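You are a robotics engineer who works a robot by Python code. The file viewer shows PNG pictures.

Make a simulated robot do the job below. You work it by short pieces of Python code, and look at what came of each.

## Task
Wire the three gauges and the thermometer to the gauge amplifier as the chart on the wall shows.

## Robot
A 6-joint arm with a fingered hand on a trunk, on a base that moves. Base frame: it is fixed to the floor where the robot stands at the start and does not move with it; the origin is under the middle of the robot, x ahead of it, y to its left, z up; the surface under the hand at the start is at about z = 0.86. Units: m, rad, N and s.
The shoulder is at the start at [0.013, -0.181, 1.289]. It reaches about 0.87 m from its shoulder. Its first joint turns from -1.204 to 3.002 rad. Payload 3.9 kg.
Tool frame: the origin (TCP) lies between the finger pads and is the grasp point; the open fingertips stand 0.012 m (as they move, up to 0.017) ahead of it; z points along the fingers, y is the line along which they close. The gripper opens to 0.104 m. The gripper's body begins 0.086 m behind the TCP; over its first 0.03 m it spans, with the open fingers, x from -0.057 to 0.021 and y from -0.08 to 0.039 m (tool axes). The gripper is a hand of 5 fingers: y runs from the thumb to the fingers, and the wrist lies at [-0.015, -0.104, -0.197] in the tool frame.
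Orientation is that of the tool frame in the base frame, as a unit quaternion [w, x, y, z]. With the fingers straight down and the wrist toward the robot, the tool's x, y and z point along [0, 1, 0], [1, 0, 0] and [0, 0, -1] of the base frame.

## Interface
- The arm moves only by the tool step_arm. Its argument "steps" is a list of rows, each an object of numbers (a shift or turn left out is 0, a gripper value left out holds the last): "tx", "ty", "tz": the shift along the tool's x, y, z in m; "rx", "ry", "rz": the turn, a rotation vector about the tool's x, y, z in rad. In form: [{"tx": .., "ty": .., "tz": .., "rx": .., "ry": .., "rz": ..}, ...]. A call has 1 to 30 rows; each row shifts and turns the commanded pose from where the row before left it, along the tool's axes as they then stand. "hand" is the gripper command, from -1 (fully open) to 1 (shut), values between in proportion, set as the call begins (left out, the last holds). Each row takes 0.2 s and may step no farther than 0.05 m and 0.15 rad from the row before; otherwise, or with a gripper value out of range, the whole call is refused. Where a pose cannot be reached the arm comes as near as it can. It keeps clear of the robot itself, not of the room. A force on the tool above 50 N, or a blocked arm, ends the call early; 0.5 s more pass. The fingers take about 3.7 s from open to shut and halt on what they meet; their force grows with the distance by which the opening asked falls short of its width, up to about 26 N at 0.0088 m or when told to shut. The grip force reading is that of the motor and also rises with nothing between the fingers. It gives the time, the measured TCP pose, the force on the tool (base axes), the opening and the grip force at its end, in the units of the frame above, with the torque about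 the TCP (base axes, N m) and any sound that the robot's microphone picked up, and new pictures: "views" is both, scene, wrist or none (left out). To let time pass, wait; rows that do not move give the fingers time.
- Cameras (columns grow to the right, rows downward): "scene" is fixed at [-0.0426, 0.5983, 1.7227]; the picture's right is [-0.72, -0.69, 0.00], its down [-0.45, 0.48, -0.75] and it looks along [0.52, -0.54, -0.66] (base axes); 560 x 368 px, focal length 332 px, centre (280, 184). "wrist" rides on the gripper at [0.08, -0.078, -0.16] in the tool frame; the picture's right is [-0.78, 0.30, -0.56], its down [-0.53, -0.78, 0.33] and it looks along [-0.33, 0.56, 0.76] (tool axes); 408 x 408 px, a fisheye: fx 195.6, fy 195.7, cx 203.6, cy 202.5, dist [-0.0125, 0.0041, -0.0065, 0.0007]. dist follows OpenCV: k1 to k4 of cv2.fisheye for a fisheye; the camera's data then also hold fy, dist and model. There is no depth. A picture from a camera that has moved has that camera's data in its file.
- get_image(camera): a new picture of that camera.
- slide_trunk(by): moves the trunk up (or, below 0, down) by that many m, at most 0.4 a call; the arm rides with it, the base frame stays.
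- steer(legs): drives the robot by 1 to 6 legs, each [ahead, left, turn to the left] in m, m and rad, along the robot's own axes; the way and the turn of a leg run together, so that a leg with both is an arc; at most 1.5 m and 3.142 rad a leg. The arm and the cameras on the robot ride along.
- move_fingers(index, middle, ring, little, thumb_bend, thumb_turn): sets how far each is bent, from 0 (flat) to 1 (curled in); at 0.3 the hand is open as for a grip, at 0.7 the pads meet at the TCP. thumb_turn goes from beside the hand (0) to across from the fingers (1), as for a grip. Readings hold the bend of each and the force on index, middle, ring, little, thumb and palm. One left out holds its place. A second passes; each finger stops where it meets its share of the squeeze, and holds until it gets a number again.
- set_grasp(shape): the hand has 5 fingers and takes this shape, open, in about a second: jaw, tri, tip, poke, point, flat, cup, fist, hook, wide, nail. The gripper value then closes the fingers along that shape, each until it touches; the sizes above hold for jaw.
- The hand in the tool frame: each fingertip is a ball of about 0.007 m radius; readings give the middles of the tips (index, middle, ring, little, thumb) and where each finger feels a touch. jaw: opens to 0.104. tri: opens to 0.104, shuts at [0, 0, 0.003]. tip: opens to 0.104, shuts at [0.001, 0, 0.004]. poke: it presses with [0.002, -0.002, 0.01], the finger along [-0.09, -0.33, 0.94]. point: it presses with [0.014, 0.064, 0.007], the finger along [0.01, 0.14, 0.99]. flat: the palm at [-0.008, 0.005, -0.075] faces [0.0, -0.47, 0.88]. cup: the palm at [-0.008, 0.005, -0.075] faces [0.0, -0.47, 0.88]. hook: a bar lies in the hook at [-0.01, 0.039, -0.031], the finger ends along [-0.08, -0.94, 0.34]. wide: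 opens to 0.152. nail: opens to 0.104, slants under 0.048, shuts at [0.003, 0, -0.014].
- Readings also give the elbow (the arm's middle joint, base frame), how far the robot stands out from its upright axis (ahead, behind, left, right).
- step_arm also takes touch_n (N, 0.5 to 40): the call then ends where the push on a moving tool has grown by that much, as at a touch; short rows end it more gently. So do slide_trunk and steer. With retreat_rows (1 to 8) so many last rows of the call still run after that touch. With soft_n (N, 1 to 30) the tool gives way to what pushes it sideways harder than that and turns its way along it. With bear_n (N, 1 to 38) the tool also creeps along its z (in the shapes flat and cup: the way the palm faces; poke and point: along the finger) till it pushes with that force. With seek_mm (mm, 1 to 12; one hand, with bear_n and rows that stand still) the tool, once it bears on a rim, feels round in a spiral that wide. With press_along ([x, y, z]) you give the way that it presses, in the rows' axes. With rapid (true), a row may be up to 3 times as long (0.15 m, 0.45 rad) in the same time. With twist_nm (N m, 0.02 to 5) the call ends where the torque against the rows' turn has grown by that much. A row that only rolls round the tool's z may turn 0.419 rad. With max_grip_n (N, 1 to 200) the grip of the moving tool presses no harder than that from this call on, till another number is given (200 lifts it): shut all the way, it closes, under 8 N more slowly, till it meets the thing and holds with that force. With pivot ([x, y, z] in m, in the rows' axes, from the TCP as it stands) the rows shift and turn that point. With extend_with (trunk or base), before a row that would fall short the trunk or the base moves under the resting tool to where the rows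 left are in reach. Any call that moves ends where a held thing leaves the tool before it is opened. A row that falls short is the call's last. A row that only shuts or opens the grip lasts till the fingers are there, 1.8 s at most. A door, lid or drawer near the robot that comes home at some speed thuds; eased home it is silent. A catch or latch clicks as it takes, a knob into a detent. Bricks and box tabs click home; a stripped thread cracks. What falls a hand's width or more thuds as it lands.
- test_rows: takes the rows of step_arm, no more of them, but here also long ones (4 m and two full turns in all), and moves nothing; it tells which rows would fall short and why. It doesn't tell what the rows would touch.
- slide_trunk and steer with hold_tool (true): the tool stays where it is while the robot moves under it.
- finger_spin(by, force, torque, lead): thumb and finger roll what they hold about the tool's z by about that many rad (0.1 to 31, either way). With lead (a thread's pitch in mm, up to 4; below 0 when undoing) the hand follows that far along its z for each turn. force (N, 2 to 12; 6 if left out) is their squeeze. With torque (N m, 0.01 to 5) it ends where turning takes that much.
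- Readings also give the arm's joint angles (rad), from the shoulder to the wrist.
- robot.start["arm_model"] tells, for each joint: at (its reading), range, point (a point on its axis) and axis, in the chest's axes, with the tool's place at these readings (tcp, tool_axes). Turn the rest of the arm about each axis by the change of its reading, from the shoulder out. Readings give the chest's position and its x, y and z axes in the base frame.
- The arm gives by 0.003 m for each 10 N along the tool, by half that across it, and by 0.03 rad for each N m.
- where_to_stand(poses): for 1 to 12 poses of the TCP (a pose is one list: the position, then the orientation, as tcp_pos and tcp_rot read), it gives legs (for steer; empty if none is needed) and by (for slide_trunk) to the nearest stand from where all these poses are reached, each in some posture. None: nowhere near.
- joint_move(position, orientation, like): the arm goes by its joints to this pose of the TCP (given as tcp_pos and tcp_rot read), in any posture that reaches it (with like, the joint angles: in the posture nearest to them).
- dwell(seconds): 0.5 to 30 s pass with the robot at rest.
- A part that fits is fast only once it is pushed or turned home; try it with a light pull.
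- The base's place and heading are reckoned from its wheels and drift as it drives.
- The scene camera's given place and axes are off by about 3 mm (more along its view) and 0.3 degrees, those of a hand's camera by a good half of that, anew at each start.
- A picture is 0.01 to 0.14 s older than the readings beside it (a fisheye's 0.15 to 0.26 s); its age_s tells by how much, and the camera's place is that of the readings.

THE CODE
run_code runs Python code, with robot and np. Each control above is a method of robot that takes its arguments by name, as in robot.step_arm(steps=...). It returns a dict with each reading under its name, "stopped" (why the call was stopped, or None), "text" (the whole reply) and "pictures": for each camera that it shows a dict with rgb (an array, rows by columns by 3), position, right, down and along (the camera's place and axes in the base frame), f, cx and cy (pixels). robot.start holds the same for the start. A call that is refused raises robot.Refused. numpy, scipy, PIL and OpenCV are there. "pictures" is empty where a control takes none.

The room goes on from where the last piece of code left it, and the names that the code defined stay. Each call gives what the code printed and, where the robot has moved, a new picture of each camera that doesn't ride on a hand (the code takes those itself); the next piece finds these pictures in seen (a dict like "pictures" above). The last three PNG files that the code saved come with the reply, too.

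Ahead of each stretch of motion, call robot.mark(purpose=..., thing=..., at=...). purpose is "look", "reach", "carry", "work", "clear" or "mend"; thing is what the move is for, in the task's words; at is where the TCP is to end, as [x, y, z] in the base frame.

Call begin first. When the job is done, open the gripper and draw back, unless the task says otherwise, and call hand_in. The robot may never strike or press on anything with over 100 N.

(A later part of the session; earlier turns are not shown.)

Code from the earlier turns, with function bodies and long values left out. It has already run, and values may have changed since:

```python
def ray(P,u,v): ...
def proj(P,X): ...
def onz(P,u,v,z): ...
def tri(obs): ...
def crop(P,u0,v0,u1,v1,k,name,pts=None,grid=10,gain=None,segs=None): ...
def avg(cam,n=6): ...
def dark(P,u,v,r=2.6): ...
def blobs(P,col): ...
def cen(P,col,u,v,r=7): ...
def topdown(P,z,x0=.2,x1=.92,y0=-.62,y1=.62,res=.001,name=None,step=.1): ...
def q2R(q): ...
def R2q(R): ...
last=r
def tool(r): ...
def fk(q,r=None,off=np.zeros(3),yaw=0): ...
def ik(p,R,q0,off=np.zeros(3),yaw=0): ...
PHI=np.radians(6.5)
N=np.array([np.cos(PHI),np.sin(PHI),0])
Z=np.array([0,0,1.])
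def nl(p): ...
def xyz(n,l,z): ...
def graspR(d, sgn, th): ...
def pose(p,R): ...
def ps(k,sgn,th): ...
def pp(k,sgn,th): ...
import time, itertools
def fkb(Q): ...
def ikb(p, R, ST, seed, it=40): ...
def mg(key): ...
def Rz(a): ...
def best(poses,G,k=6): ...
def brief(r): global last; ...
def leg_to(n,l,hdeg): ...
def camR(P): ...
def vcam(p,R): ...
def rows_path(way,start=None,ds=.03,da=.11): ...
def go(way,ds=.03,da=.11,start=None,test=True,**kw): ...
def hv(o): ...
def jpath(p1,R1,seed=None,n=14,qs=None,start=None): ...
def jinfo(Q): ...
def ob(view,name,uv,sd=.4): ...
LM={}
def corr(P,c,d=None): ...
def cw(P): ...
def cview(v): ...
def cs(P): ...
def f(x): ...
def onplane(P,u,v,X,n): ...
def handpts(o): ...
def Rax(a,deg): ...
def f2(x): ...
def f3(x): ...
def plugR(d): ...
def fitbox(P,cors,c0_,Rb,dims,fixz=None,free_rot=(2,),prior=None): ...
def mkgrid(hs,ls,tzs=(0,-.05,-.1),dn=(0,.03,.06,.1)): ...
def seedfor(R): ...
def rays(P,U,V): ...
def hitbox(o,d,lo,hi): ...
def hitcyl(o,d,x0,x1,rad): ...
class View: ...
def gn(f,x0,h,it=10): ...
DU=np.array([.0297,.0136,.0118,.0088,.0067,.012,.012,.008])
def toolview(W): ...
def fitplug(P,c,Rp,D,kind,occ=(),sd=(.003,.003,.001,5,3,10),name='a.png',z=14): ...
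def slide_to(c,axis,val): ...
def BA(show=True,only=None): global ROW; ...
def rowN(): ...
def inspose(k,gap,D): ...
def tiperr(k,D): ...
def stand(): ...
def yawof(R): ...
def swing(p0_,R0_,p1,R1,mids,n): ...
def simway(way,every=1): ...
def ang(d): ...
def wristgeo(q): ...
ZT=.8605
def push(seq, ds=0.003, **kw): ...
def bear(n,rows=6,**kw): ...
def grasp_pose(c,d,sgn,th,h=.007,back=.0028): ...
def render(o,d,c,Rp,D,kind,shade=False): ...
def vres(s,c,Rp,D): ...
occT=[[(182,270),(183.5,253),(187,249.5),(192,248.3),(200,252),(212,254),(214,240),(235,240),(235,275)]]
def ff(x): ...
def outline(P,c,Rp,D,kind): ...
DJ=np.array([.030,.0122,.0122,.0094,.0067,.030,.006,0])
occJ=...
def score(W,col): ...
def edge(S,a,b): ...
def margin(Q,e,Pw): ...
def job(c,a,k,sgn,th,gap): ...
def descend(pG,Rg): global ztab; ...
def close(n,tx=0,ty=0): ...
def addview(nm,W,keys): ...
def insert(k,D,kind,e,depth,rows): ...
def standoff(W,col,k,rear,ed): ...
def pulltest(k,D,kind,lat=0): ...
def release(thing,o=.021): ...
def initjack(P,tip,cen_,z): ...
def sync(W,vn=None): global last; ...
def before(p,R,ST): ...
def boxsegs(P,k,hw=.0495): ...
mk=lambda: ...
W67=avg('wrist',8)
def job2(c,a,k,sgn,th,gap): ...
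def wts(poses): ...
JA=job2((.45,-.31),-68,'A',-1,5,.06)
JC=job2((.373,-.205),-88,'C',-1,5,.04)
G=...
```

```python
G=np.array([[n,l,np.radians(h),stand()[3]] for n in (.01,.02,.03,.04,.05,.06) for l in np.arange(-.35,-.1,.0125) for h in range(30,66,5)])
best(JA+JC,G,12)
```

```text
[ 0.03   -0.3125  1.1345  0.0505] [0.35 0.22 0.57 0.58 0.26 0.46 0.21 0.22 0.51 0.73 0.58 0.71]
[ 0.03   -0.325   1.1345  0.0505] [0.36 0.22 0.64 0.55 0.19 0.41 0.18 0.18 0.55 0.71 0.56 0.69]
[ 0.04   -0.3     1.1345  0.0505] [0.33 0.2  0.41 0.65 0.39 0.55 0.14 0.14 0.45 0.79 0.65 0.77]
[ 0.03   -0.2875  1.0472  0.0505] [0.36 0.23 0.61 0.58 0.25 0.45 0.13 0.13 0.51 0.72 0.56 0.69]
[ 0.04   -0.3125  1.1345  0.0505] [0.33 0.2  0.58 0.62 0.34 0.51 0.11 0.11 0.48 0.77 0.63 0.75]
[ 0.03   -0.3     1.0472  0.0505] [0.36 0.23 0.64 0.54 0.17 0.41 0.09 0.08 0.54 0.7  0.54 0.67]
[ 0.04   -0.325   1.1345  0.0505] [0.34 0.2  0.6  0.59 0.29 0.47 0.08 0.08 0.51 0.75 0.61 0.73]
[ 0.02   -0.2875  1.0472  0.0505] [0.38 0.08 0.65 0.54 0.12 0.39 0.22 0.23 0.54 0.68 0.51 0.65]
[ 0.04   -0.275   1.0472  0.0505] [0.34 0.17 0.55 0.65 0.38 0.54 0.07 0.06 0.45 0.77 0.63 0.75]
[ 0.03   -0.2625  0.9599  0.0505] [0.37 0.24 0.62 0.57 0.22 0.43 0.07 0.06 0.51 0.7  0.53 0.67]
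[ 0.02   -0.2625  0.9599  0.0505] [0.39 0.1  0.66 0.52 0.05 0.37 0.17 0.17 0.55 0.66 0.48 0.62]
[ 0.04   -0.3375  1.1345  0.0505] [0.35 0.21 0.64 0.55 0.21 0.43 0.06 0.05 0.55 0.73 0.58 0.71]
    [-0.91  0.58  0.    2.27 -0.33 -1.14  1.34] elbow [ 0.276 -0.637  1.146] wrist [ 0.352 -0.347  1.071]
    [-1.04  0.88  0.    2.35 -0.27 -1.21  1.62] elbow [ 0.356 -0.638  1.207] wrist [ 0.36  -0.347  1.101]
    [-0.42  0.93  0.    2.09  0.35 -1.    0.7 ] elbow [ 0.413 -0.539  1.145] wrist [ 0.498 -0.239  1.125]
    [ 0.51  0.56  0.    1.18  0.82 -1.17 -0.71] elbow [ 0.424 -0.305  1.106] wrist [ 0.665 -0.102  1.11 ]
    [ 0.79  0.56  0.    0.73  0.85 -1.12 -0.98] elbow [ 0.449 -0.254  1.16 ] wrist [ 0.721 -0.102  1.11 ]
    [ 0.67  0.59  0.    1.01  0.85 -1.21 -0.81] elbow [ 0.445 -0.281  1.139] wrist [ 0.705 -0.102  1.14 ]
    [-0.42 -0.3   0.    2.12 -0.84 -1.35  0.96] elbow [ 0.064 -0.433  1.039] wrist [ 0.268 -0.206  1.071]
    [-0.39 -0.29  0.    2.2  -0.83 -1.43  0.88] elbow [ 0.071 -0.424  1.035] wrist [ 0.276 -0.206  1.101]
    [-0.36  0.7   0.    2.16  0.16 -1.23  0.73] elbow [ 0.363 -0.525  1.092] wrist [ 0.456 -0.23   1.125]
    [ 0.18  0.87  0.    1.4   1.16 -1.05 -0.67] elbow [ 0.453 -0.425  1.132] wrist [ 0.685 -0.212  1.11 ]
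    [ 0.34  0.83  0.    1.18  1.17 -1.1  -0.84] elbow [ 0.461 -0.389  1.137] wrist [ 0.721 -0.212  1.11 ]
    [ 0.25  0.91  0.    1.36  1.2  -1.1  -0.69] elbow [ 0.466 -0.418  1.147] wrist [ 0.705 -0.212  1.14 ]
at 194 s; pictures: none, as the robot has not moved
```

```python
G=np.array([[n,l,np.radians(h),stand()[3]] for n in (.02,.03,.04,.05,.06,.07) for l in np.arange(-.3,.03,.0125) for h in np.arange(10,61,2.5)])
JA=job2((.45,-.31),-68,'A',-1,8,.06); JC=job2((.373,-.205),-88,'C',-1,6,.04); JA[4]=(JA[4][0]-.004*N,JA[4][1])
best(JA+JC,G,14)
```

```text
[ 0.02   -0.2875  1.0472  0.0505] [0.38 0.25 0.65 0.57 0.28 0.45 0.22 0.22 0.55 0.69 0.53 0.66]
[ 0.05   -0.075   0.3927  0.0505] [0.51 0.22 0.47 0.56 0.22 0.4  0.34 0.22 0.42 0.53 0.28 0.48]
[ 0.06   -0.05    0.3054  0.0505] [0.52 0.34 0.44 0.55 0.21 0.4  0.32 0.2  0.4  0.51 0.23 0.45]
[ 0.06   -0.0625  0.3491  0.0505] [0.5  0.25 0.45 0.58 0.26 0.43 0.32 0.2  0.41 0.55 0.31 0.5 ]
[ 0.07   -0.05    0.2618  0.0505] [0.5  0.4  0.41 0.56 0.23 0.41 0.28 0.2  0.37 0.51 0.26 0.46]
[ 0.02   -0.275   1.0036  0.0505] [0.38 0.25 0.65 0.57 0.27 0.44 0.18 0.19 0.55 0.68 0.51 0.65]
[ 0.07   -0.0375  0.2618  0.0505] [0.52 0.36 0.43 0.57 0.25 0.43 0.3  0.18 0.39 0.52 0.26 0.47]
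[ 0.07   -0.05    0.3054  0.0505] [0.5  0.26 0.43 0.6  0.3  0.46 0.3  0.18 0.39 0.56 0.33 0.51]
[ 0.02   -0.3     1.0472  0.0505] [0.39 0.25 0.68 0.54 0.22 0.4  0.17 0.18 0.58 0.67 0.5  0.64]
[ 0.06   -0.0625  0.3054  0.0505] [0.5  0.4  0.42 0.54 0.17 0.38 0.26 0.22 0.38 0.5  0.23 0.45]
[ 0.05   -0.0875  0.3927  0.0505] [0.48 0.38 0.44 0.54 0.18 0.38 0.2  0.17 0.39 0.52 0.27 0.47]
[ 0.07   -0.0625  0.3491  0.0505] [0.48 0.16 0.44 0.62 0.35 0.49 0.29 0.17 0.4  0.6  0.39 0.55]
[ 0.03   -0.275   1.0472  0.0505] [0.36 0.22 0.58 0.65 0.4  0.54 0.16 0.17 0.48 0.75 0.6  0.72]
[ 0.07   -0.0625  0.3054  0.0505] [0.47 0.38 0.41 0.58 0.28 0.44 0.21 0.16 0.37 0.55 0.33 0.51]
    [-0.84  0.57  0.    2.25 -0.3  -1.16  1.2 ] elbow [ 0.24  -0.62   1.132] wrist [ 0.348 -0.337  1.07 ]
    [-0.94  0.82  0.    2.34 -0.23 -1.22  1.41] elbow [ 0.306 -0.632  1.183] wrist [ 0.356 -0.337  1.1  ]
    [-0.28  0.76  0.    2.07  0.33 -1.11  0.44] elbow [ 0.358 -0.516  1.1  ] wrist [ 0.49  -0.233  1.125]
    [ 0.55  0.48  0.    1.17  0.75 -1.18 -0.79] elbow [ 0.402 -0.289  1.102] wrist [ 0.654 -0.102  1.11 ]
    [ 0.8   0.49  0.    0.75  0.79 -1.11 -1.02] elbow [ 0.43  -0.247  1.154] wrist [ 0.706 -0.102  1.11 ]
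    [ 0.71  0.51  0.    0.99  0.78 -1.21 -0.89] elbow [ 0.426 -0.267  1.137] wrist [ 0.694 -0.102  1.14 ]
    [-0.42 -0.29  0.    2.12 -0.82 -1.32  0.87] elbow [ 0.045 -0.41   1.038] wrist [ 0.268 -0.203  1.071]
    [-0.38 -0.29  0.    2.2  -0.81 -1.41  0.79] elbow [ 0.052 -0.401  1.034] wrist [ 0.276 -0.203  1.101]
    [-0.28  0.62  0.    2.14  0.17 -1.25  0.56] elbow [ 0.322 -0.505  1.071] wrist [ 0.454 -0.227  1.125]
    [ 0.3   0.77  0.    1.34  1.09 -1.13 -0.78] elbow [ 0.428 -0.399  1.119] wrist [ 0.682 -0.212  1.11 ]
    [ 0.47  0.74  0.    1.1   1.09 -1.17 -0.94] elbow [ 0.441 -0.362  1.132] wrist [ 0.718 -0.212  1.11 ]
    [ 0.38  0.8   0.    1.3   1.12 -1.19 -0.8 ] elbow [ 0.441 -0.39   1.133] wrist [ 0.702 -0.212  1.14 ]
at 194 s; pictures: none, as the robot has not moved
```

```python
ST6=np.array([.056,-.07,np.radians(20.5)])
P=cw(W67)
for nm,uv,z in [('blue',cen(P,'blue',324.5,150.5,3),.0065)]: print(nm,uv,nl(onz(P,*uv,ZT+z)))
crop(W67,310,135,345,185,20,'a.png',grid=5,segs=outline(P,xyz(.449,-.311,ZT+.0065),plugR(Rz(-66)@N),DJ,'jack'))
cB=xyz(.449,-.311,ZT+.0065); pG,Rg=grasp_pose(cB,Rz(-66)@N,-1,8,back=.003)
pH=pG+Rg@np.array([.017,-.012,-.036])
p1,R1=before(pH,Rg,ST6); print(nl(pH),nl(p1),ang(R1[:,0]),leg_to(ST6[0],ST6[1],20.5))
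pc,Rc=tool(last); pl=pc+xyz(-.008,0,.024)
mk=lambda pl,Rc:[(pl,Rc,.012)]+swing(pl,Rc,p1,R1,[pl+xyz(-.10,0,.012),p1+xyz(.07,.015,.02)],18)
way=mk(pl,Rc); simway(way); t=go(way,ds=.05,da=.15,test='only')
```

```text
blue (np.float64(324.61890547263675), np.float64(150.46746268656713)) [ 0.4451 -0.315   0.867 ]
[ 0.4277 -0.2926  0.9057] [0.4321 0.321  0.9057] 142.92068080476835 [-0.188130219275663, -0.36935064420116537, -0.504761101961531]
0 [0.698 0.349 0.936] [ 0.73  0.36  0.    0.82 -0.34 -1.85  2.16] [0.] sv [-0.071] elb [0.38 0.33 1.12] wr [0.66 0.45 1.13] cam [0.76 0.43 1.1 ]
1 [0.681 0.349 0.938] [ 0.6   0.36  0.    1.04 -0.33 -1.88  2.04] [0.] sv [-0.091] elb [0.36 0.3  1.1 ] wr [0.63 0.45 1.13] cam [0.73 0.43 1.1 ]
2 [0.664 0.349 0.939] [ 0.5   0.36  0.    1.22 -0.33 -1.89  1.92] [0.] sv [-0.105] elb [0.34 0.28 1.08] wr [0.6  0.44 1.13] cam [0.71 0.44 1.1 ]
3 [0.648 0.348 0.939] [ 0.41  0.36  0.    1.36 -0.32 -1.89  1.8 ] [0.] sv [-0.114] elb [0.33 0.26 1.06] wr [0.58 0.43 1.13] cam [0.68 0.45 1.1 ]
4 [0.632 0.347 0.939] [ 0.32  0.37  0.    1.49 -0.31 -1.88  1.7 ] [0.] sv [-0.118] elb [0.31 0.24 1.05] wr [0.55 0.42 1.14] cam [0.65 0.45 1.1 ]
5 [0.616 0.346 0.939] [ 0.24  0.37  0.    1.61 -0.3  -1.85  1.59] [0.] sv [-0.117] elb [0.3  0.23 1.05] wr [0.53 0.41 1.14] cam [0.62 0.45 1.1 ]
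6 [0.6   0.345 0.938] [ 0.16  0.38  0.    1.72 -0.28 -1.82  1.5 ] [0.] sv [-0.112] elb [0.29 0.21 1.04] wr [0.51 0.4  1.13] cam [0.59 0.45 1.1 ]
7 [0.584 0.344 0.937] [ 0.09  0.39  0.    1.81 -0.26 -1.78  1.4 ] [0.] sv [-0.105] elb [0.27 0.19 1.04] wr [0.49 0.39 1.13] cam [0.56 0.45 1.1 ]
8 [0.569 0.342 0.935] [ 0.01  0.4   0.    1.9  -0.23 -1.73  1.31] [0.] sv [-0.098] elb [0.26 0.17 1.03] wr [0.47 0.37 1.13] cam [0.54 0.45 1.09]
9 [0.554 0.341 0.933] [-0.07  0.42  0.    1.97 -0.2  -1.68  1.23] [0.] sv [-0.091] elb [0.25 0.15 1.03] wr [0.45 0.36 1.13] cam [0.51 0.44 1.09]
10 [0.539 0.339 0.931] [-0.14  0.44  0.    2.04 -0.17 -1.62  1.14] [0.] sv [-0.085] elb [0.24 0.13 1.04] wr [0.43 0.35 1.13] cam [0.48 0.44 1.09]
11 [0.524 0.337 0.928] [-0.22  0.46  0.    2.11 -0.13 -1.55  1.07] [0.] sv [-0.078] elb [0.23 0.1  1.04] wr [0.42 0.33 1.13] cam [0.45 0.43 1.08]
12 [0.51  0.335 0.925] [-0.3   0.49  0.    2.16 -0.09 -1.48  0.99] [0.] sv [-0.071] elb [0.22 0.08 1.05] wr [0.41 0.32 1.12] cam [0.43 0.42 1.08]
13 [0.496 0.333 0.922] [-0.38  0.53  0.    2.21 -0.06 -1.4   0.93] [0.] sv [-0.065] elb [0.22 0.06 1.06] wr [0.39 0.31 1.12] cam [0.4  0.4  1.07]
14 [0.482 0.331 0.919] [-0.46  0.58  0.    2.24 -0.02 -1.31  0.86] [0.] sv [-0.058] elb [0.22 0.04 1.08] wr [0.38 0.29 1.12] cam [0.38 0.39 1.07]
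15 [0.469 0.328 0.916] [-0.54  0.63  0.    2.27  0.01 -1.21  0.8 ] [0.] sv [-0.052] elb [0.22 0.01 1.1 ] wr [0.38 0.28 1.11] cam [0.36 0.37 1.07]
16 [0.456 0.326 0.912] [-0.62  0.7   0.    2.29  0.03 -1.1   0.75] [0.] sv [-0.045] elb [ 0.22 -0.01  1.12] wr [0.37 0.27 1.11] cam [0.34 0.36 1.06]
17 [0.444 0.324 0.909] [-0.71  0.77  0.    2.31  0.05 -0.99  0.71] [0.] sv [-0.038] elb [ 0.23 -0.02  1.14] wr [0.36 0.26 1.11] cam [0.32 0.34 1.06]
18 [0.432 0.321 0.906] [-0.79  0.85  0.    2.31  0.05 -0.87  0.68] [0.] sv [-0.03] elb [ 0.24 -0.04  1.16] wr [0.36 0.25 1.1 ] cam [0.3  0.32 1.05]
21 rows; every row is in reach
fingertips at the last pose, as now bent (base frame): [[0.387, 0.383, 0.901], [0.402, 0.374, 0.904], [0.4, 0.358, 0.975], [0.409, 0.352, 0.981], [0.38, 0.36, 0.903]]
at 194 s; pictures: scene, a.png
```

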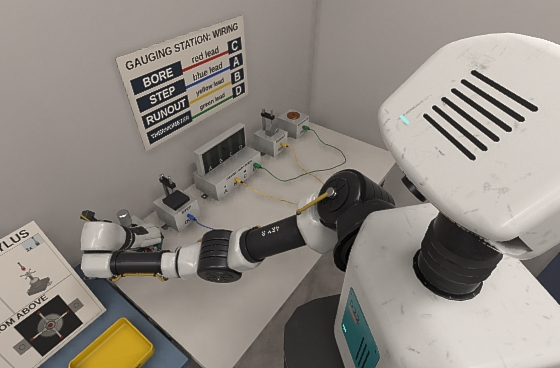

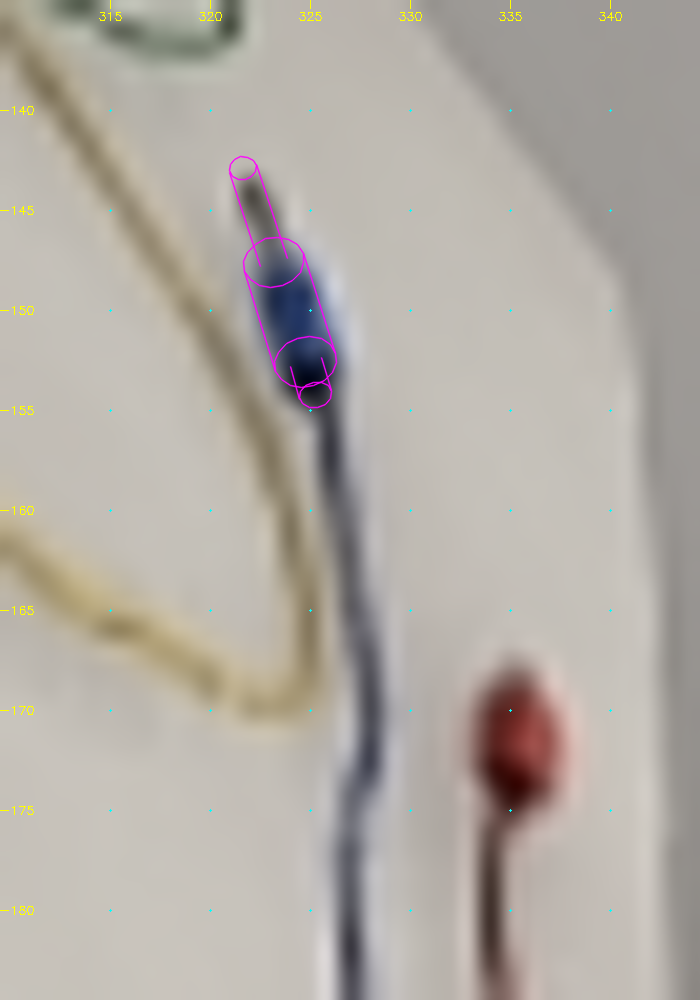

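```python
pH=pG+Rg@np.array([.018,-.012,-.042]); p1,R1=before(pH,Rg,ST6)
pl,Rc=release('red plug in the BORE socket',.022)
robot.mark(purpose='reach',thing='right plug of the blue lead',at=pG.tolist())
r=go(mk(pl,Rc),ds=.05,da=.15,test=False)
assert r['stopped'] is None
S4=avg('scene',3); W72=avg('wrist',3)
r=brief(robot.steer(legs=[leg_to(ST6[0],ST6[1],20.5)])); print(stand(),np.degrees(stand()[2]))
time.sleep(.8); W73=avg('wrist',8); crop(W73,0,0,408,408,3,'a.png'); topdown(cs(S4),ZT+.003,name='b.png'); crop(W72,0,0,408,408,3,'c.png')
```

```text
t 195.9 stop None nl [0.7034 0.3489 0.9117] F(nlz) [ 0.2 -0.5  0. ] T [0.   0.02 0.03] open 0.0218 ff 0.1 [0.0, 0.1, 0.0, 0.1, 0.0, 0.1] idx [0.0082, 0.0183, 0.0029] th [-0.0001, -0.0192, 0.0028] q [0.738, 0.337, 0.0, 0.723, -0.349, -1.778, 2.208]
    mean force : [0.41, 0.32, -0.24]
    joints allow a turn about the tool's z of : [0.349, -3.665]
t 200.5 stop None nl [0.4265 0.319  0.9135] F(nlz) [ 0.   1.  -1.4] T [-0.   -0.02 -0.03] open 0.0218 ff 0.1 [0.0, 0.0, 0.0, 0.1, 0.1, 0.1] idx [0.0082, 0.0183, 0.0029] th [-0.0001, -0.0192, 0.0028] q [-0.778, 0.778, 0.0, 2.363, 0.047, -0.942, 0.606]
    joints allow a turn about the tool's z of : [0.873, -0.175]
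t 204.2 stop None nl [ 0.423  -0.2917  0.9134] F(nlz) [-0.3  0.8  0.1] T [-0.01  0.02  0.  ] open 0.0218 ff 0.2 [0.0, 0.0, 0.0, 0.0, 0.1, 0.0] idx [0.0082, 0.0183, 0.0029] th [-0.0001, -0.0192, 0.0028] q [-0.771, 0.771, 0.0, 2.363, 0.054, -0.946, 0.595]
[ 0.0587 -0.0732  0.3596  0.0496] 20.600903709687937
at 204 s; pictures: scene, a.png, b.png, c.png
```

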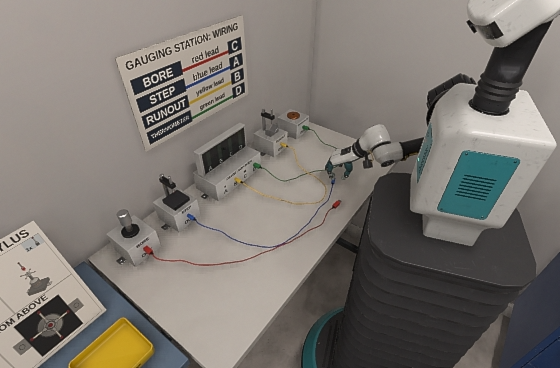

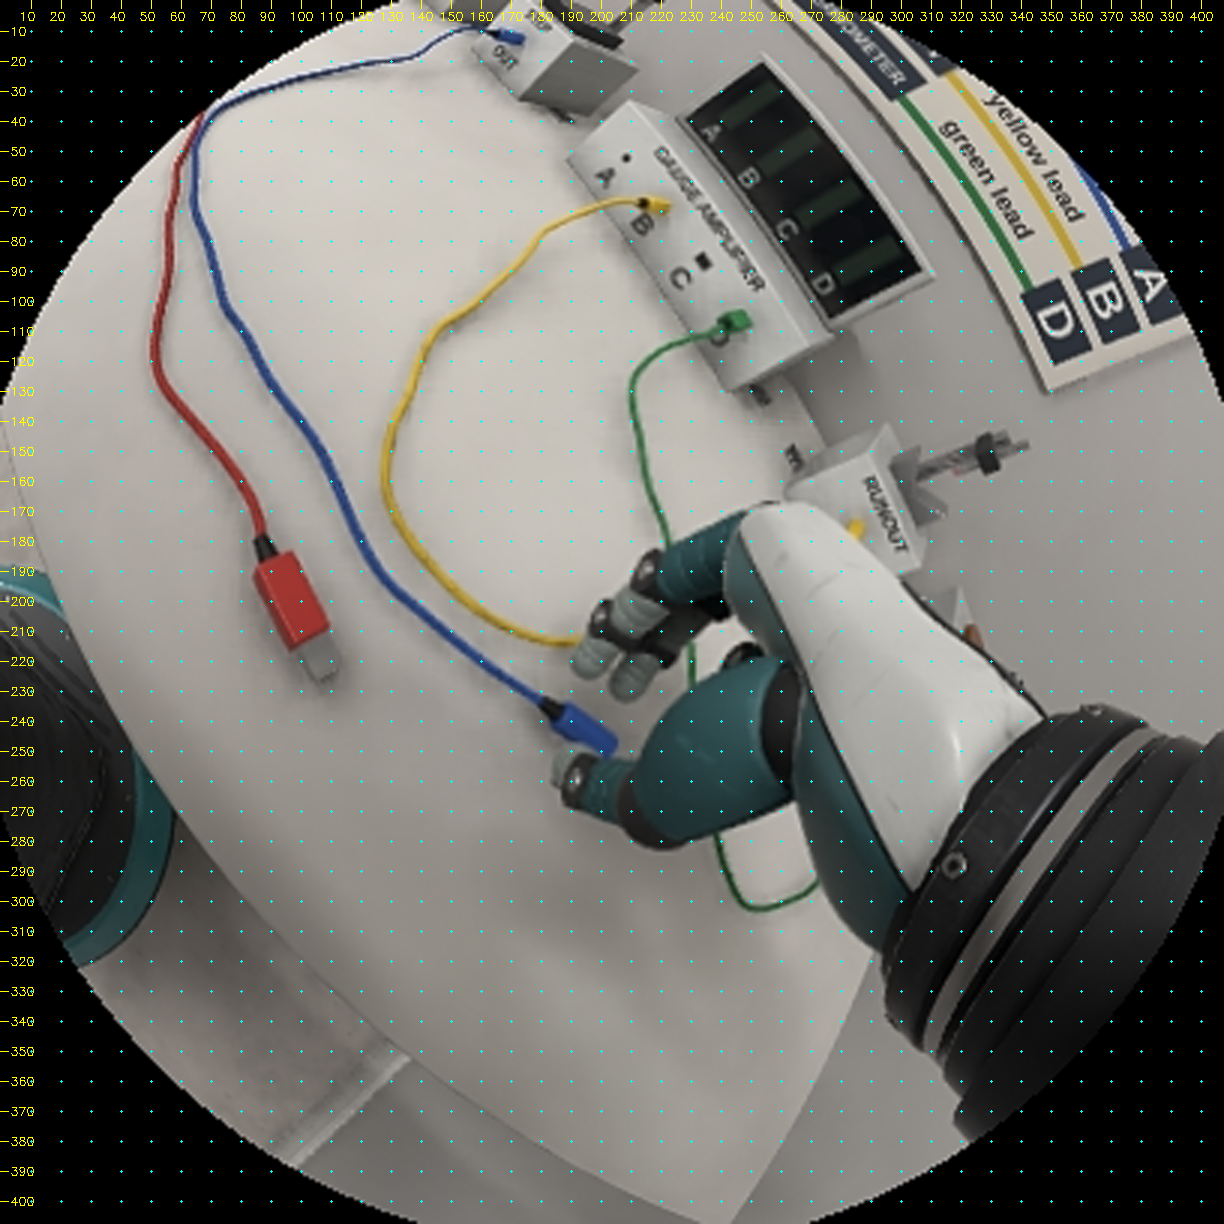

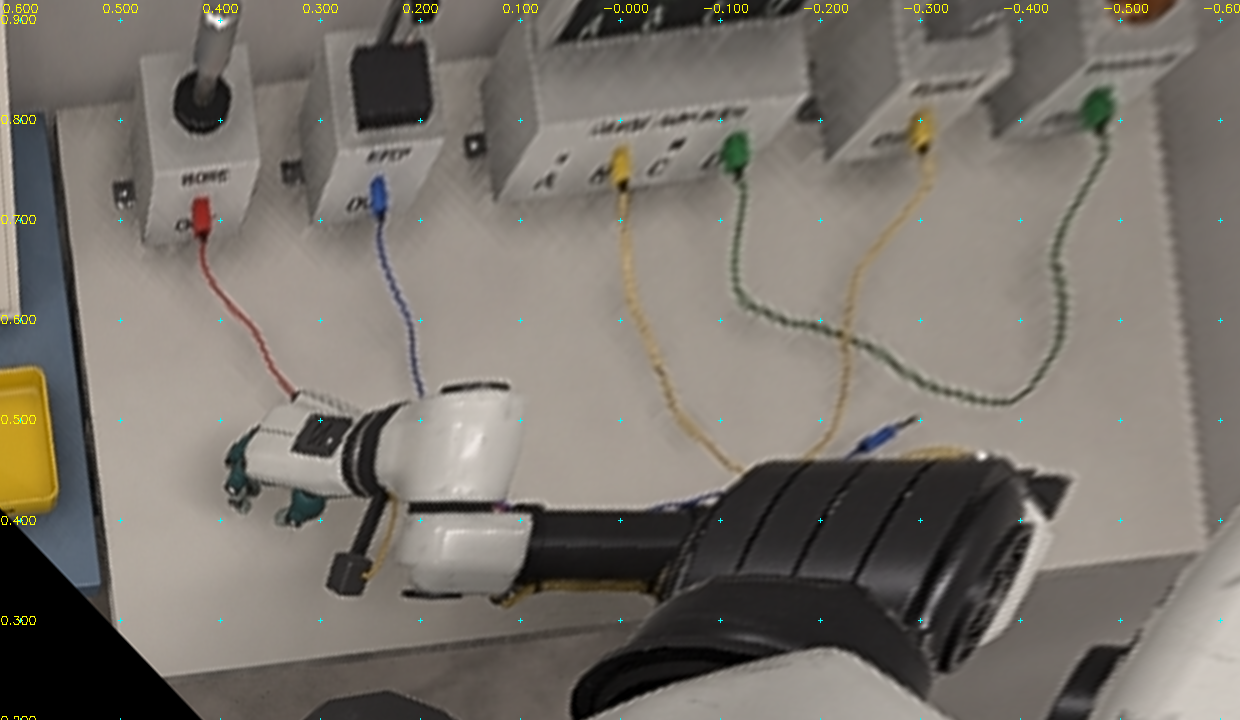

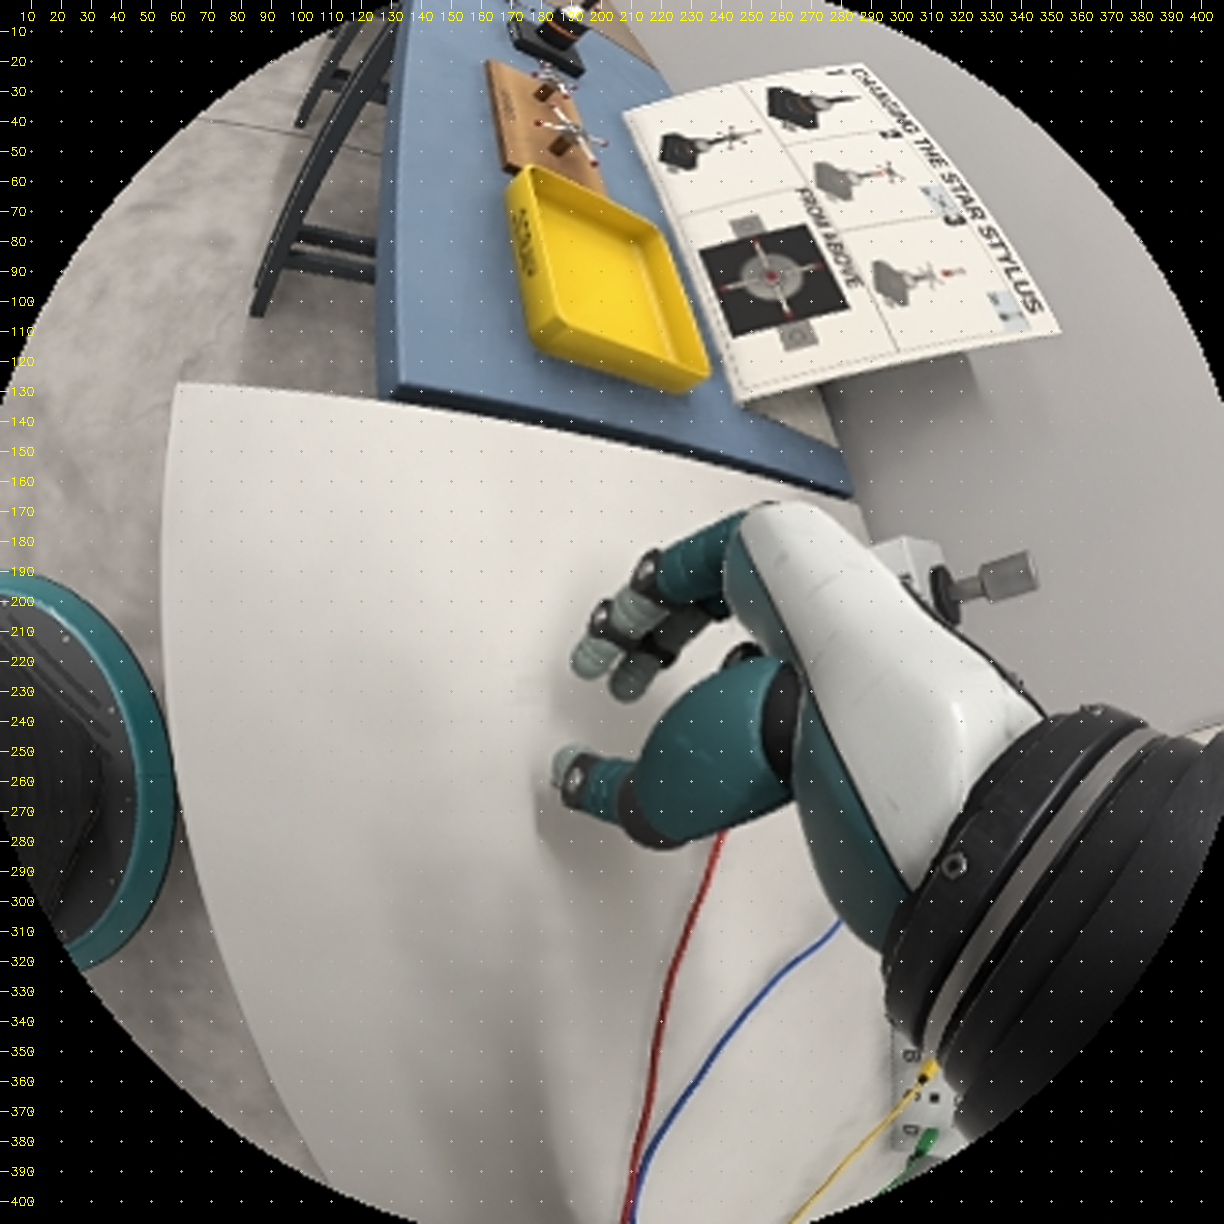

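```python
CUR=6
addview('W73',W73,[('A',(208.3,52.2)),('C',(234,86.3))])
crop(W73,180,25,285,135,9,'c.png',grid=5,pts=proj(cw(W73),[LM[k] for k in ('ampBL','ampTL','ampBR','ampTR','A','C')]))
P=cw(W73); sync(W73)
c_=onz(P,195.3,242.7,ZT+.0065); d=c_-onz(P,180,233.5,ZT+.0065); R_=plugR(d/np.linalg.norm(d)); print(nl(c_),ang(R_[:,0]))
cb2,Rb2=fitplug(P,c_,R_,DJ,'jack',occT,sd=(.003,.003,.0001,.3,.1,10),name='a.png'); print(nl(cb2),ang(Rb2[:,0]))
c_,R_=initjack(P,(108,225),(96.5,199.7),ZT+.006)
cr2,Rr2=fitplug(P,c_,R_,DU,'usb',(),sd=(.003,.003,.0001,.3,.1,10),name='b.png'); print(nl(cr2),ang(Rr2[:,0]))
```

```text
W73 A [208.32  52.3 ] vs [206.93  50.39]
W73 C [233.9   86.69] vs [232.55  84.52]
sync by [0.0001 0.0017 0.0002]
[ 0.4494 -0.3104  0.867 ] -63.04108929926693
dx mm [-1.5 -1.1 -0. ] roll,pitch,yaw [ 0.  -0.  -2.3] sd [0.1 0.1 0.1 0.3 0.1 0.2] rms 0.57
[ 0.4478 -0.3096  0.867 ] -65.36772048963958
dx mm [ 0.  -0.4 -0. ] roll,pitch,yaw [-0.4 -0.   3.7] sd [0.  0.  0.1 0.3 0.1 0.1] rms 0.48
[ 0.3729 -0.2031  0.8665] -94.01049170632342
at 204 s; pictures: c.png, a.png, b.png
```

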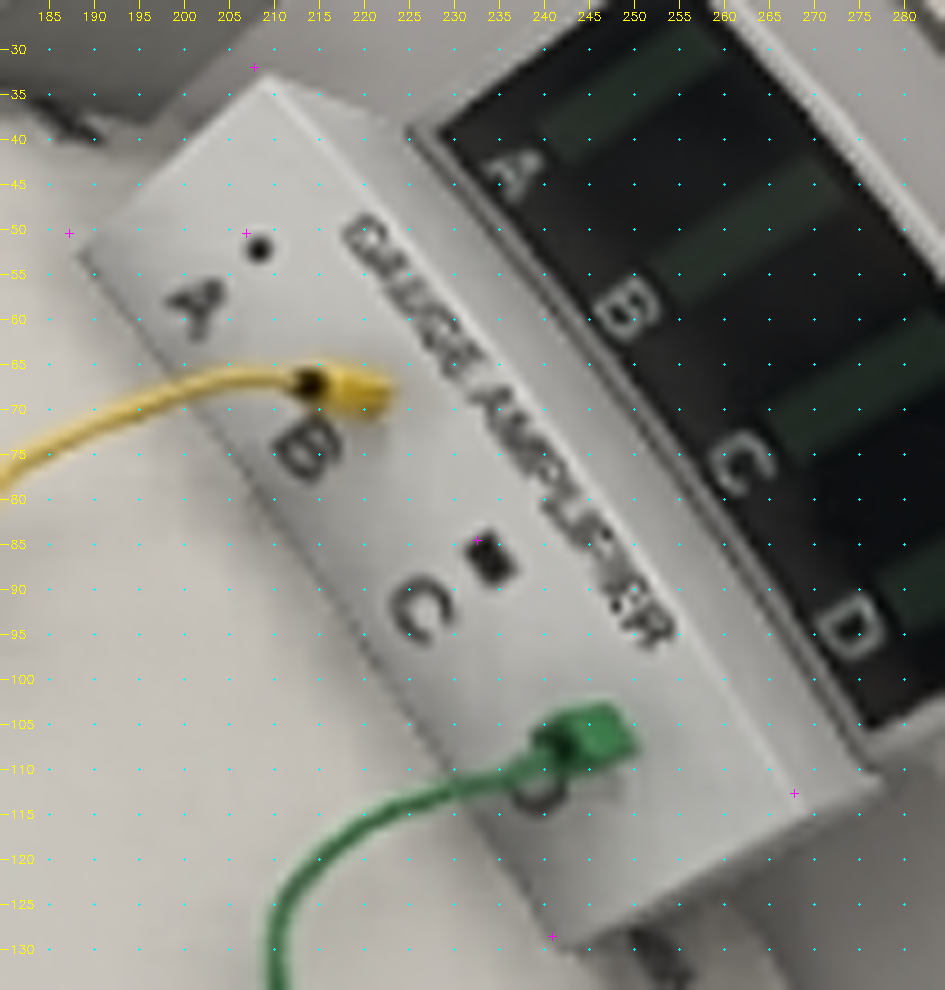

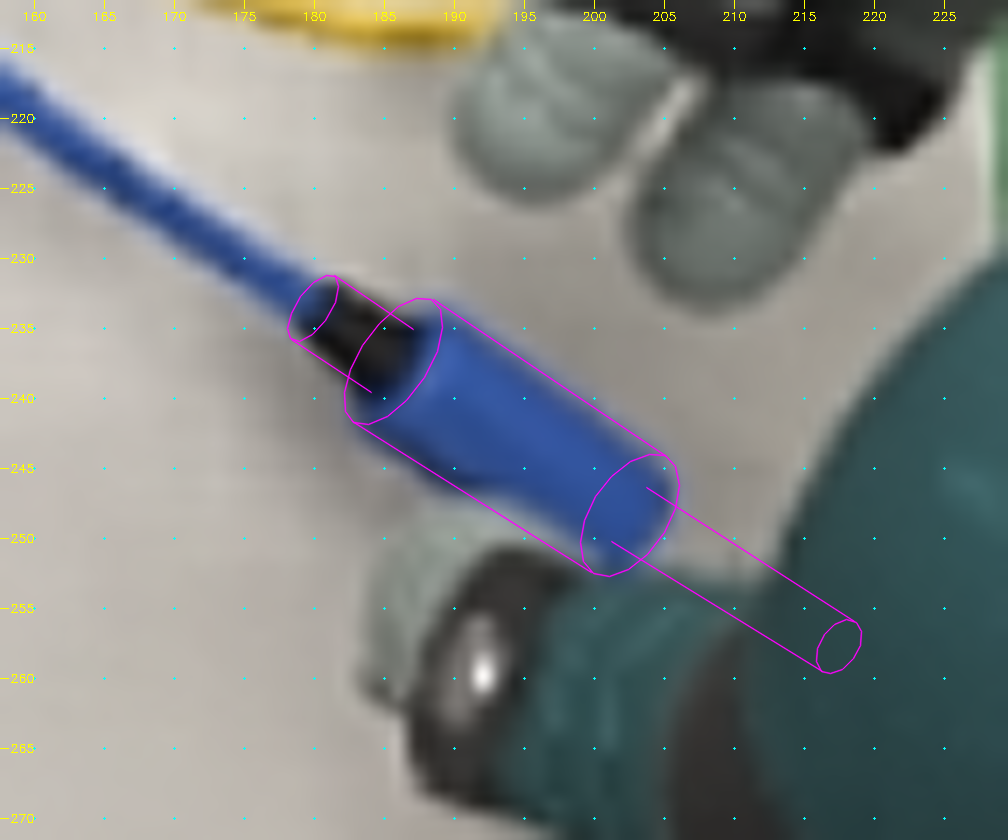

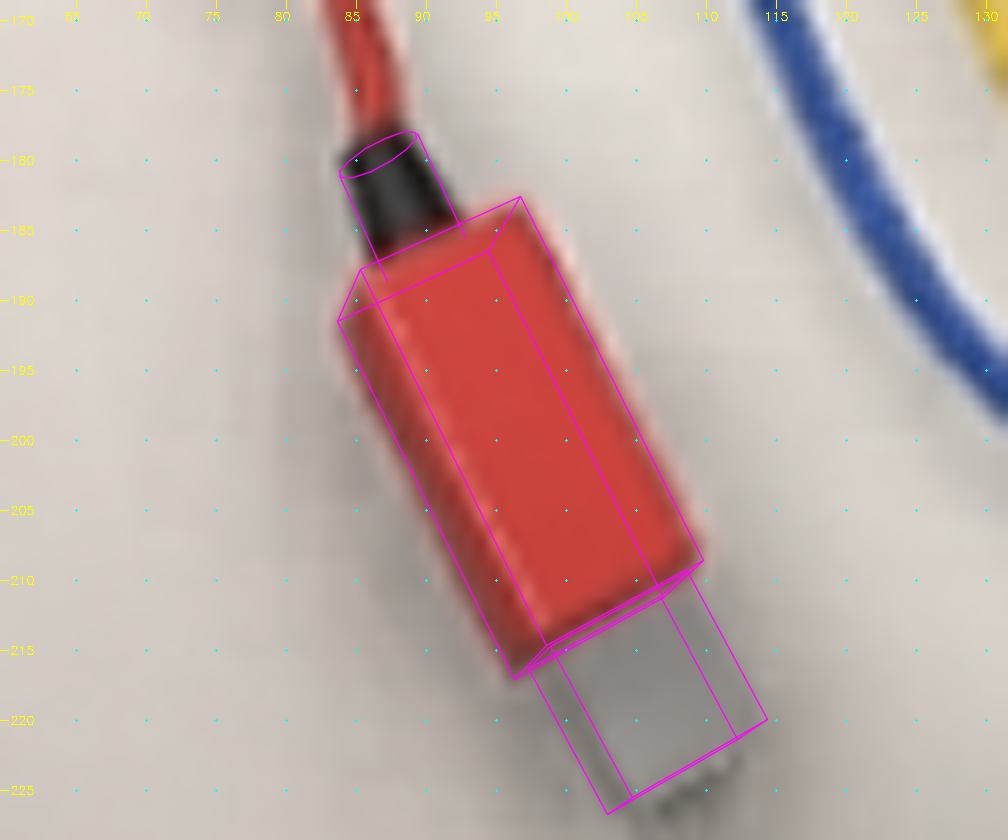

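```python
ob('W73','ampBL',(188.5,52.5),.6); ob('W73','ampBR',(241.8,130.3),.6); ob('W73','ampTR',(269,114.5),.7)
S5=avg('scene',6); Ps=cs(S5)
cs_,Rs_=fitplug(Ps,onz(Ps,*cen(Ps,'red',337,204,4),ZT+.006),Rr2,DU,'usb',sd=(.003,.003,.0001,.3,.1,1),name='c.png'); print(nl(cs_))
ob('S','RR',proj(Ps,cs_),.3); ob('W73','RR',proj(cw(W73),cr2),.3)
BA(only=['A','C','RR'])
P=cw(W73); cb2,Rb2=fitplug(P,cb2,Rb2,DJ,'jack',occT,sd=(.003,.003,.0001,.3,.1,10),name='a.png'); print(nl(cb2),ang(Rb2[:,0]),'yellow',nl(onz(P,190,213.7,ZT+.002)))
dB=Rb2[:,0]*[1,1,0]; dB/=np.linalg.norm(dB)
pG,Rg=grasp_pose(cb2,dB,-1,8,back=.003)
print(robot.test_rows(steps=rows_path([(pG+.013*Z,Rg,.005),(pG-.004*Z,Rg,.003)],None,.03,.11))['text'])
r=descend(pG,Rg)
time.sleep(.5); W74=avg('wrist',6); P=cw(W74); sync(W74)
cb4,Rb4=fitplug(P,cb2,Rb2,DJ,'jack',occT,sd=(.003,.003,.0001,.3,.1,10),name='a.png'); p,R=tool(last)
print('in tool',R.T@(cb4-p),R.T@Rb4[:,0],nl(cb4),ang(Rb4[:,0]))
```

```text
dx mm [-4.2 -1.5  0. ] roll,pitch,yaw [ 0.   0.  -0.3] sd [0.4 0.2 0.1 0.3 0.1 0.7] rms 0.48
[ 0.3719 -0.1976  0.8665]
W0 {'thBL': (-0.8, 1.5)}
W7 {'RUN': (-0.0, -0.5), 'D': (-0.0, 0.9)}
W10 {'runBL': (-1.3, 1.6)}
W12 {'thTR': (0.0, -1.3)}
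W16 {'thTL': (1.8, -1.2)}
W28 {'runBR': (-2.1, -2.0)}
W33 {'stpTR': (-0.6, 1.6)}
mount [ 0.0015  0.0009 -0.0012 -0.0019  0.0028 -0.001 ] [0.0004 0.0004 0.0005 0.0011 0.0009 0.0011] row 0.36 [0.7281 0.9062] table z 0.8637
A [ 0.7283 -0.0031  0.9061] [1.5 1.1 0.6]
C [ 0.7288 -0.1127  0.9063] [1.3 1.  0.6]
RR [ 0.3732 -0.2029  0.8658] [1.1 0.8 2.8]
dx mm [-0. -0. -0.] roll,pitch,yaw [ 0.  -0.  -0.1] sd [0.1 0.1 0.1 0.3 0.1 0.2] rms 0.58
[ 0.4477 -0.3096  0.867 ] -65.47600315658384 yellow [ 0.4714 -0.2781  0.8625]
every row is in reach
fingertips at the last pose, as now bent (base frame): [[0.492, -0.237, 0.861], [0.501, -0.252, 0.864], [0.482, -0.272, 0.925], [0.488, -0.28, 0.933], [0.464, -0.263, 0.864]]
t 207.7 stop stopped in row 15: the force on the tool changed by as much as was asked; the commanded pose now lies on the row's line, as far along as the tool got nl [ 0.4457 -0.3053  0.8726] F(nlz) [-0.8 -0.4  1.2] T [-0.01 -0.02  0.  ] open 0.0222 ff 0.1 [0.7, 0.0, 0.0, 0.0, 0.0, 0.1] idx [0.0082, 0.0183, 0.0029] th [-0.0001, -0.0192, 0.0028] q [-0.679, 0.696, 0.0, 2.196, 0.127, -0.852, 0.452]
    touch : [[0.0131, 0.0181, 0.0122], None, None, None, None]
    joints allow a turn about the tool's z of : [1.222, -2.094]
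    stopped in row 15 : the force on the tool changed by as much as was asked; the commanded pose now lies on the row's line, as far along as the tool got
[array([ 0.4592, -0.2907,  0.8687]), array([ 0.4659, -0.3067,  0.8702]), array([ 0.4284, -0.3137,  0.8698])]
sync by [ 0.0016 -0.0011  0.0014]
dx mm [-0.2  0.5 -0.1] roll,pitch,yaw [ 0.   0.  -2.8] sd [0.1 0.1 0.1 0.3 0.1 0.3] rms 0.54
in tool [-0.0019 -0.0004  0.0074] [-0.9895 -0.0491  0.1357] [ 0.4481 -0.3092  0.8669] -68.23214542288738
at 208 s; pictures: scene, c.png, a.png
```

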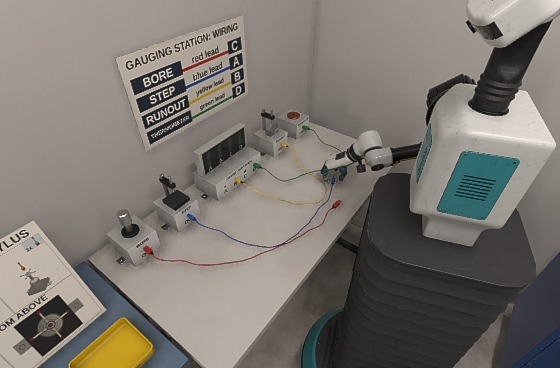

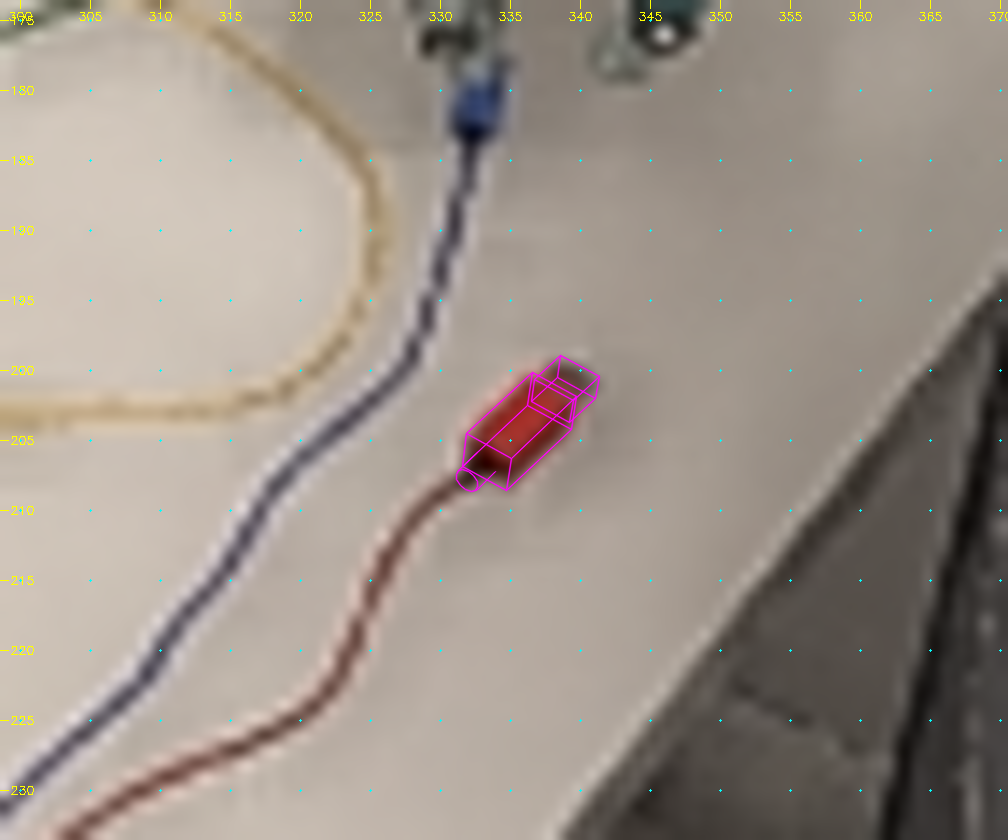

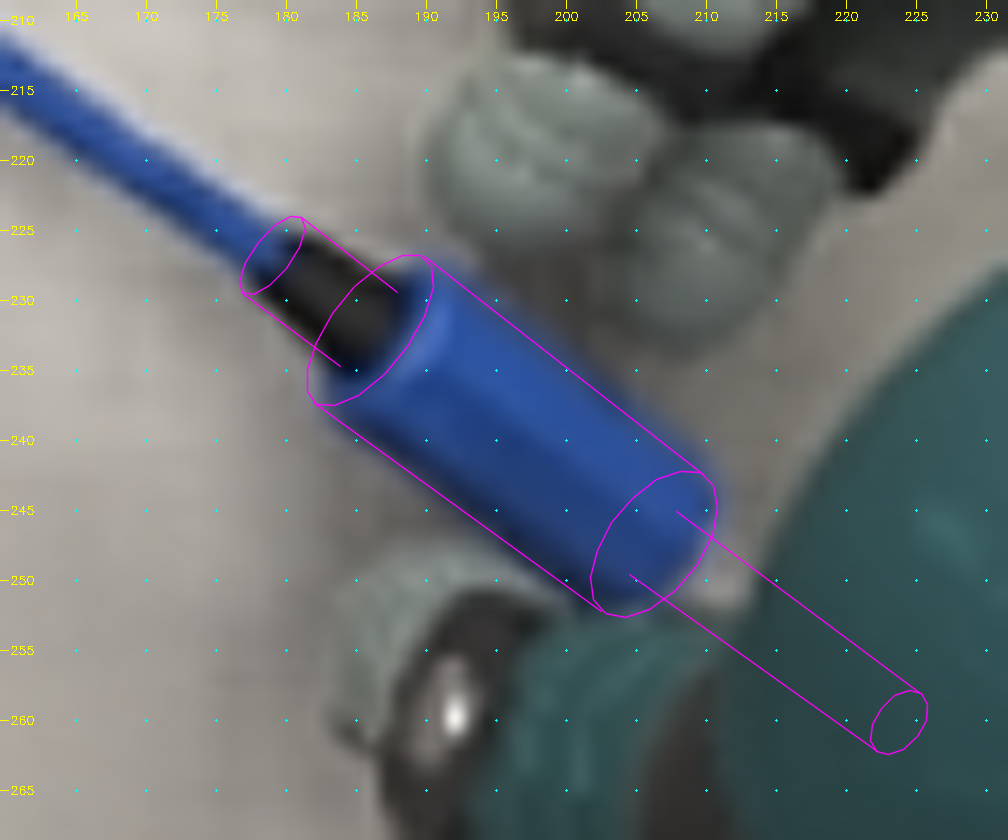

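```python
r=brief(robot.step_arm(steps=[{'tx':.0012,'tz':.0008}]))
r=brief(robot.step_arm(steps=[{'tz':.0007},{},{},{}],hand=1,max_grip_n=10))
if r['finger forces'][4]<7: r=brief(robot.step_arm(steps=[{}]*2))
print(r['fingertips'])
time.sleep(.5); W75=avg('wrist',8); P=cw(W75); sync(W75); p,R=tool(last)
cb5,Rb5=fitplug(P,p+R@np.array([-.003,0,.0068]),plugR(-R[:,0]*[1,1,0]/np.linalg.norm(R[:2,0])),DJ,'jack',occJ,sd=(.003,.003,.0001,.3,.1,10),name='a.png')
print('in tool',R.T@(cb5-p),R.T@Rb5[:,0],nl(cb5),ang(Rb5[:,0]))
```

```text
t 208.2 stop None nl [ 0.4453 -0.3053  0.8725] F(nlz) [ 0.6 -0.4  2. ] T [ 0.02 -0.01 -0.03] open 0.0222 ff 0.0 [2.1, 0.0, 0.0, 0.0, 0.0, 0.0] idx [0.0082, 0.0183, 0.0029] th [-0.0001, -0.0192, 0.0028] q [-0.681, 0.696, 0.0, 2.196, 0.126, -0.85, 0.452]
    touch : [[0.0126, 0.0195, 0.0121], None, None, None, None]
    joints allow a turn about the tool's z of : [1.222, -2.094]
t 210.2 stop None nl [ 0.4454 -0.305   0.8727] F(nlz) [ 1.2 -0.   3.6] T [ 0.06 -0.05 -0.03] open 0.0076 ff 10.0 [7.3, 4.2, 0.0, 0.1, 9.0, 0.0] idx [0.0098, 0.011, 0.0035] th [0.0001, -0.0136, 0.0031] q [-0.679, 0.696, 0.0, 2.196, 0.126, -0.848, 0.452]
    mean force : [1.0, -0.12, 4.42]
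    touch : [[0.0116, 0.0078, 0.0064], [-0.0089, 0.0051, 0.0055], None, None, [0.0, -0.0074, 0.005]]
    joints allow a turn about the tool's z of : [1.222, -2.094]
[[0.0098, 0.011, 0.0035], [-0.0088, 0.0106, 0.0035], [-0.0249, -0.0067, -0.0645], [-0.036, -0.0073, -0.0695], [0.0001, -0.0136, 0.0031]]
sync by [ 0.0026 -0.0004  0.0027]
dx mm [-0.6 -2.5 -0. ] roll,pitch,yaw [-0. -0. -4.] sd [0.1 0.1 0.1 0.3 0.1 0.4] rms 0.66
in tool [-0.0024 -0.0025  0.0067] [-0.9882 -0.0703  0.1361] [ 0.4471 -0.3094  0.869 ] -69.33709309117046
at 210 s; pictures: scene, a.png
```

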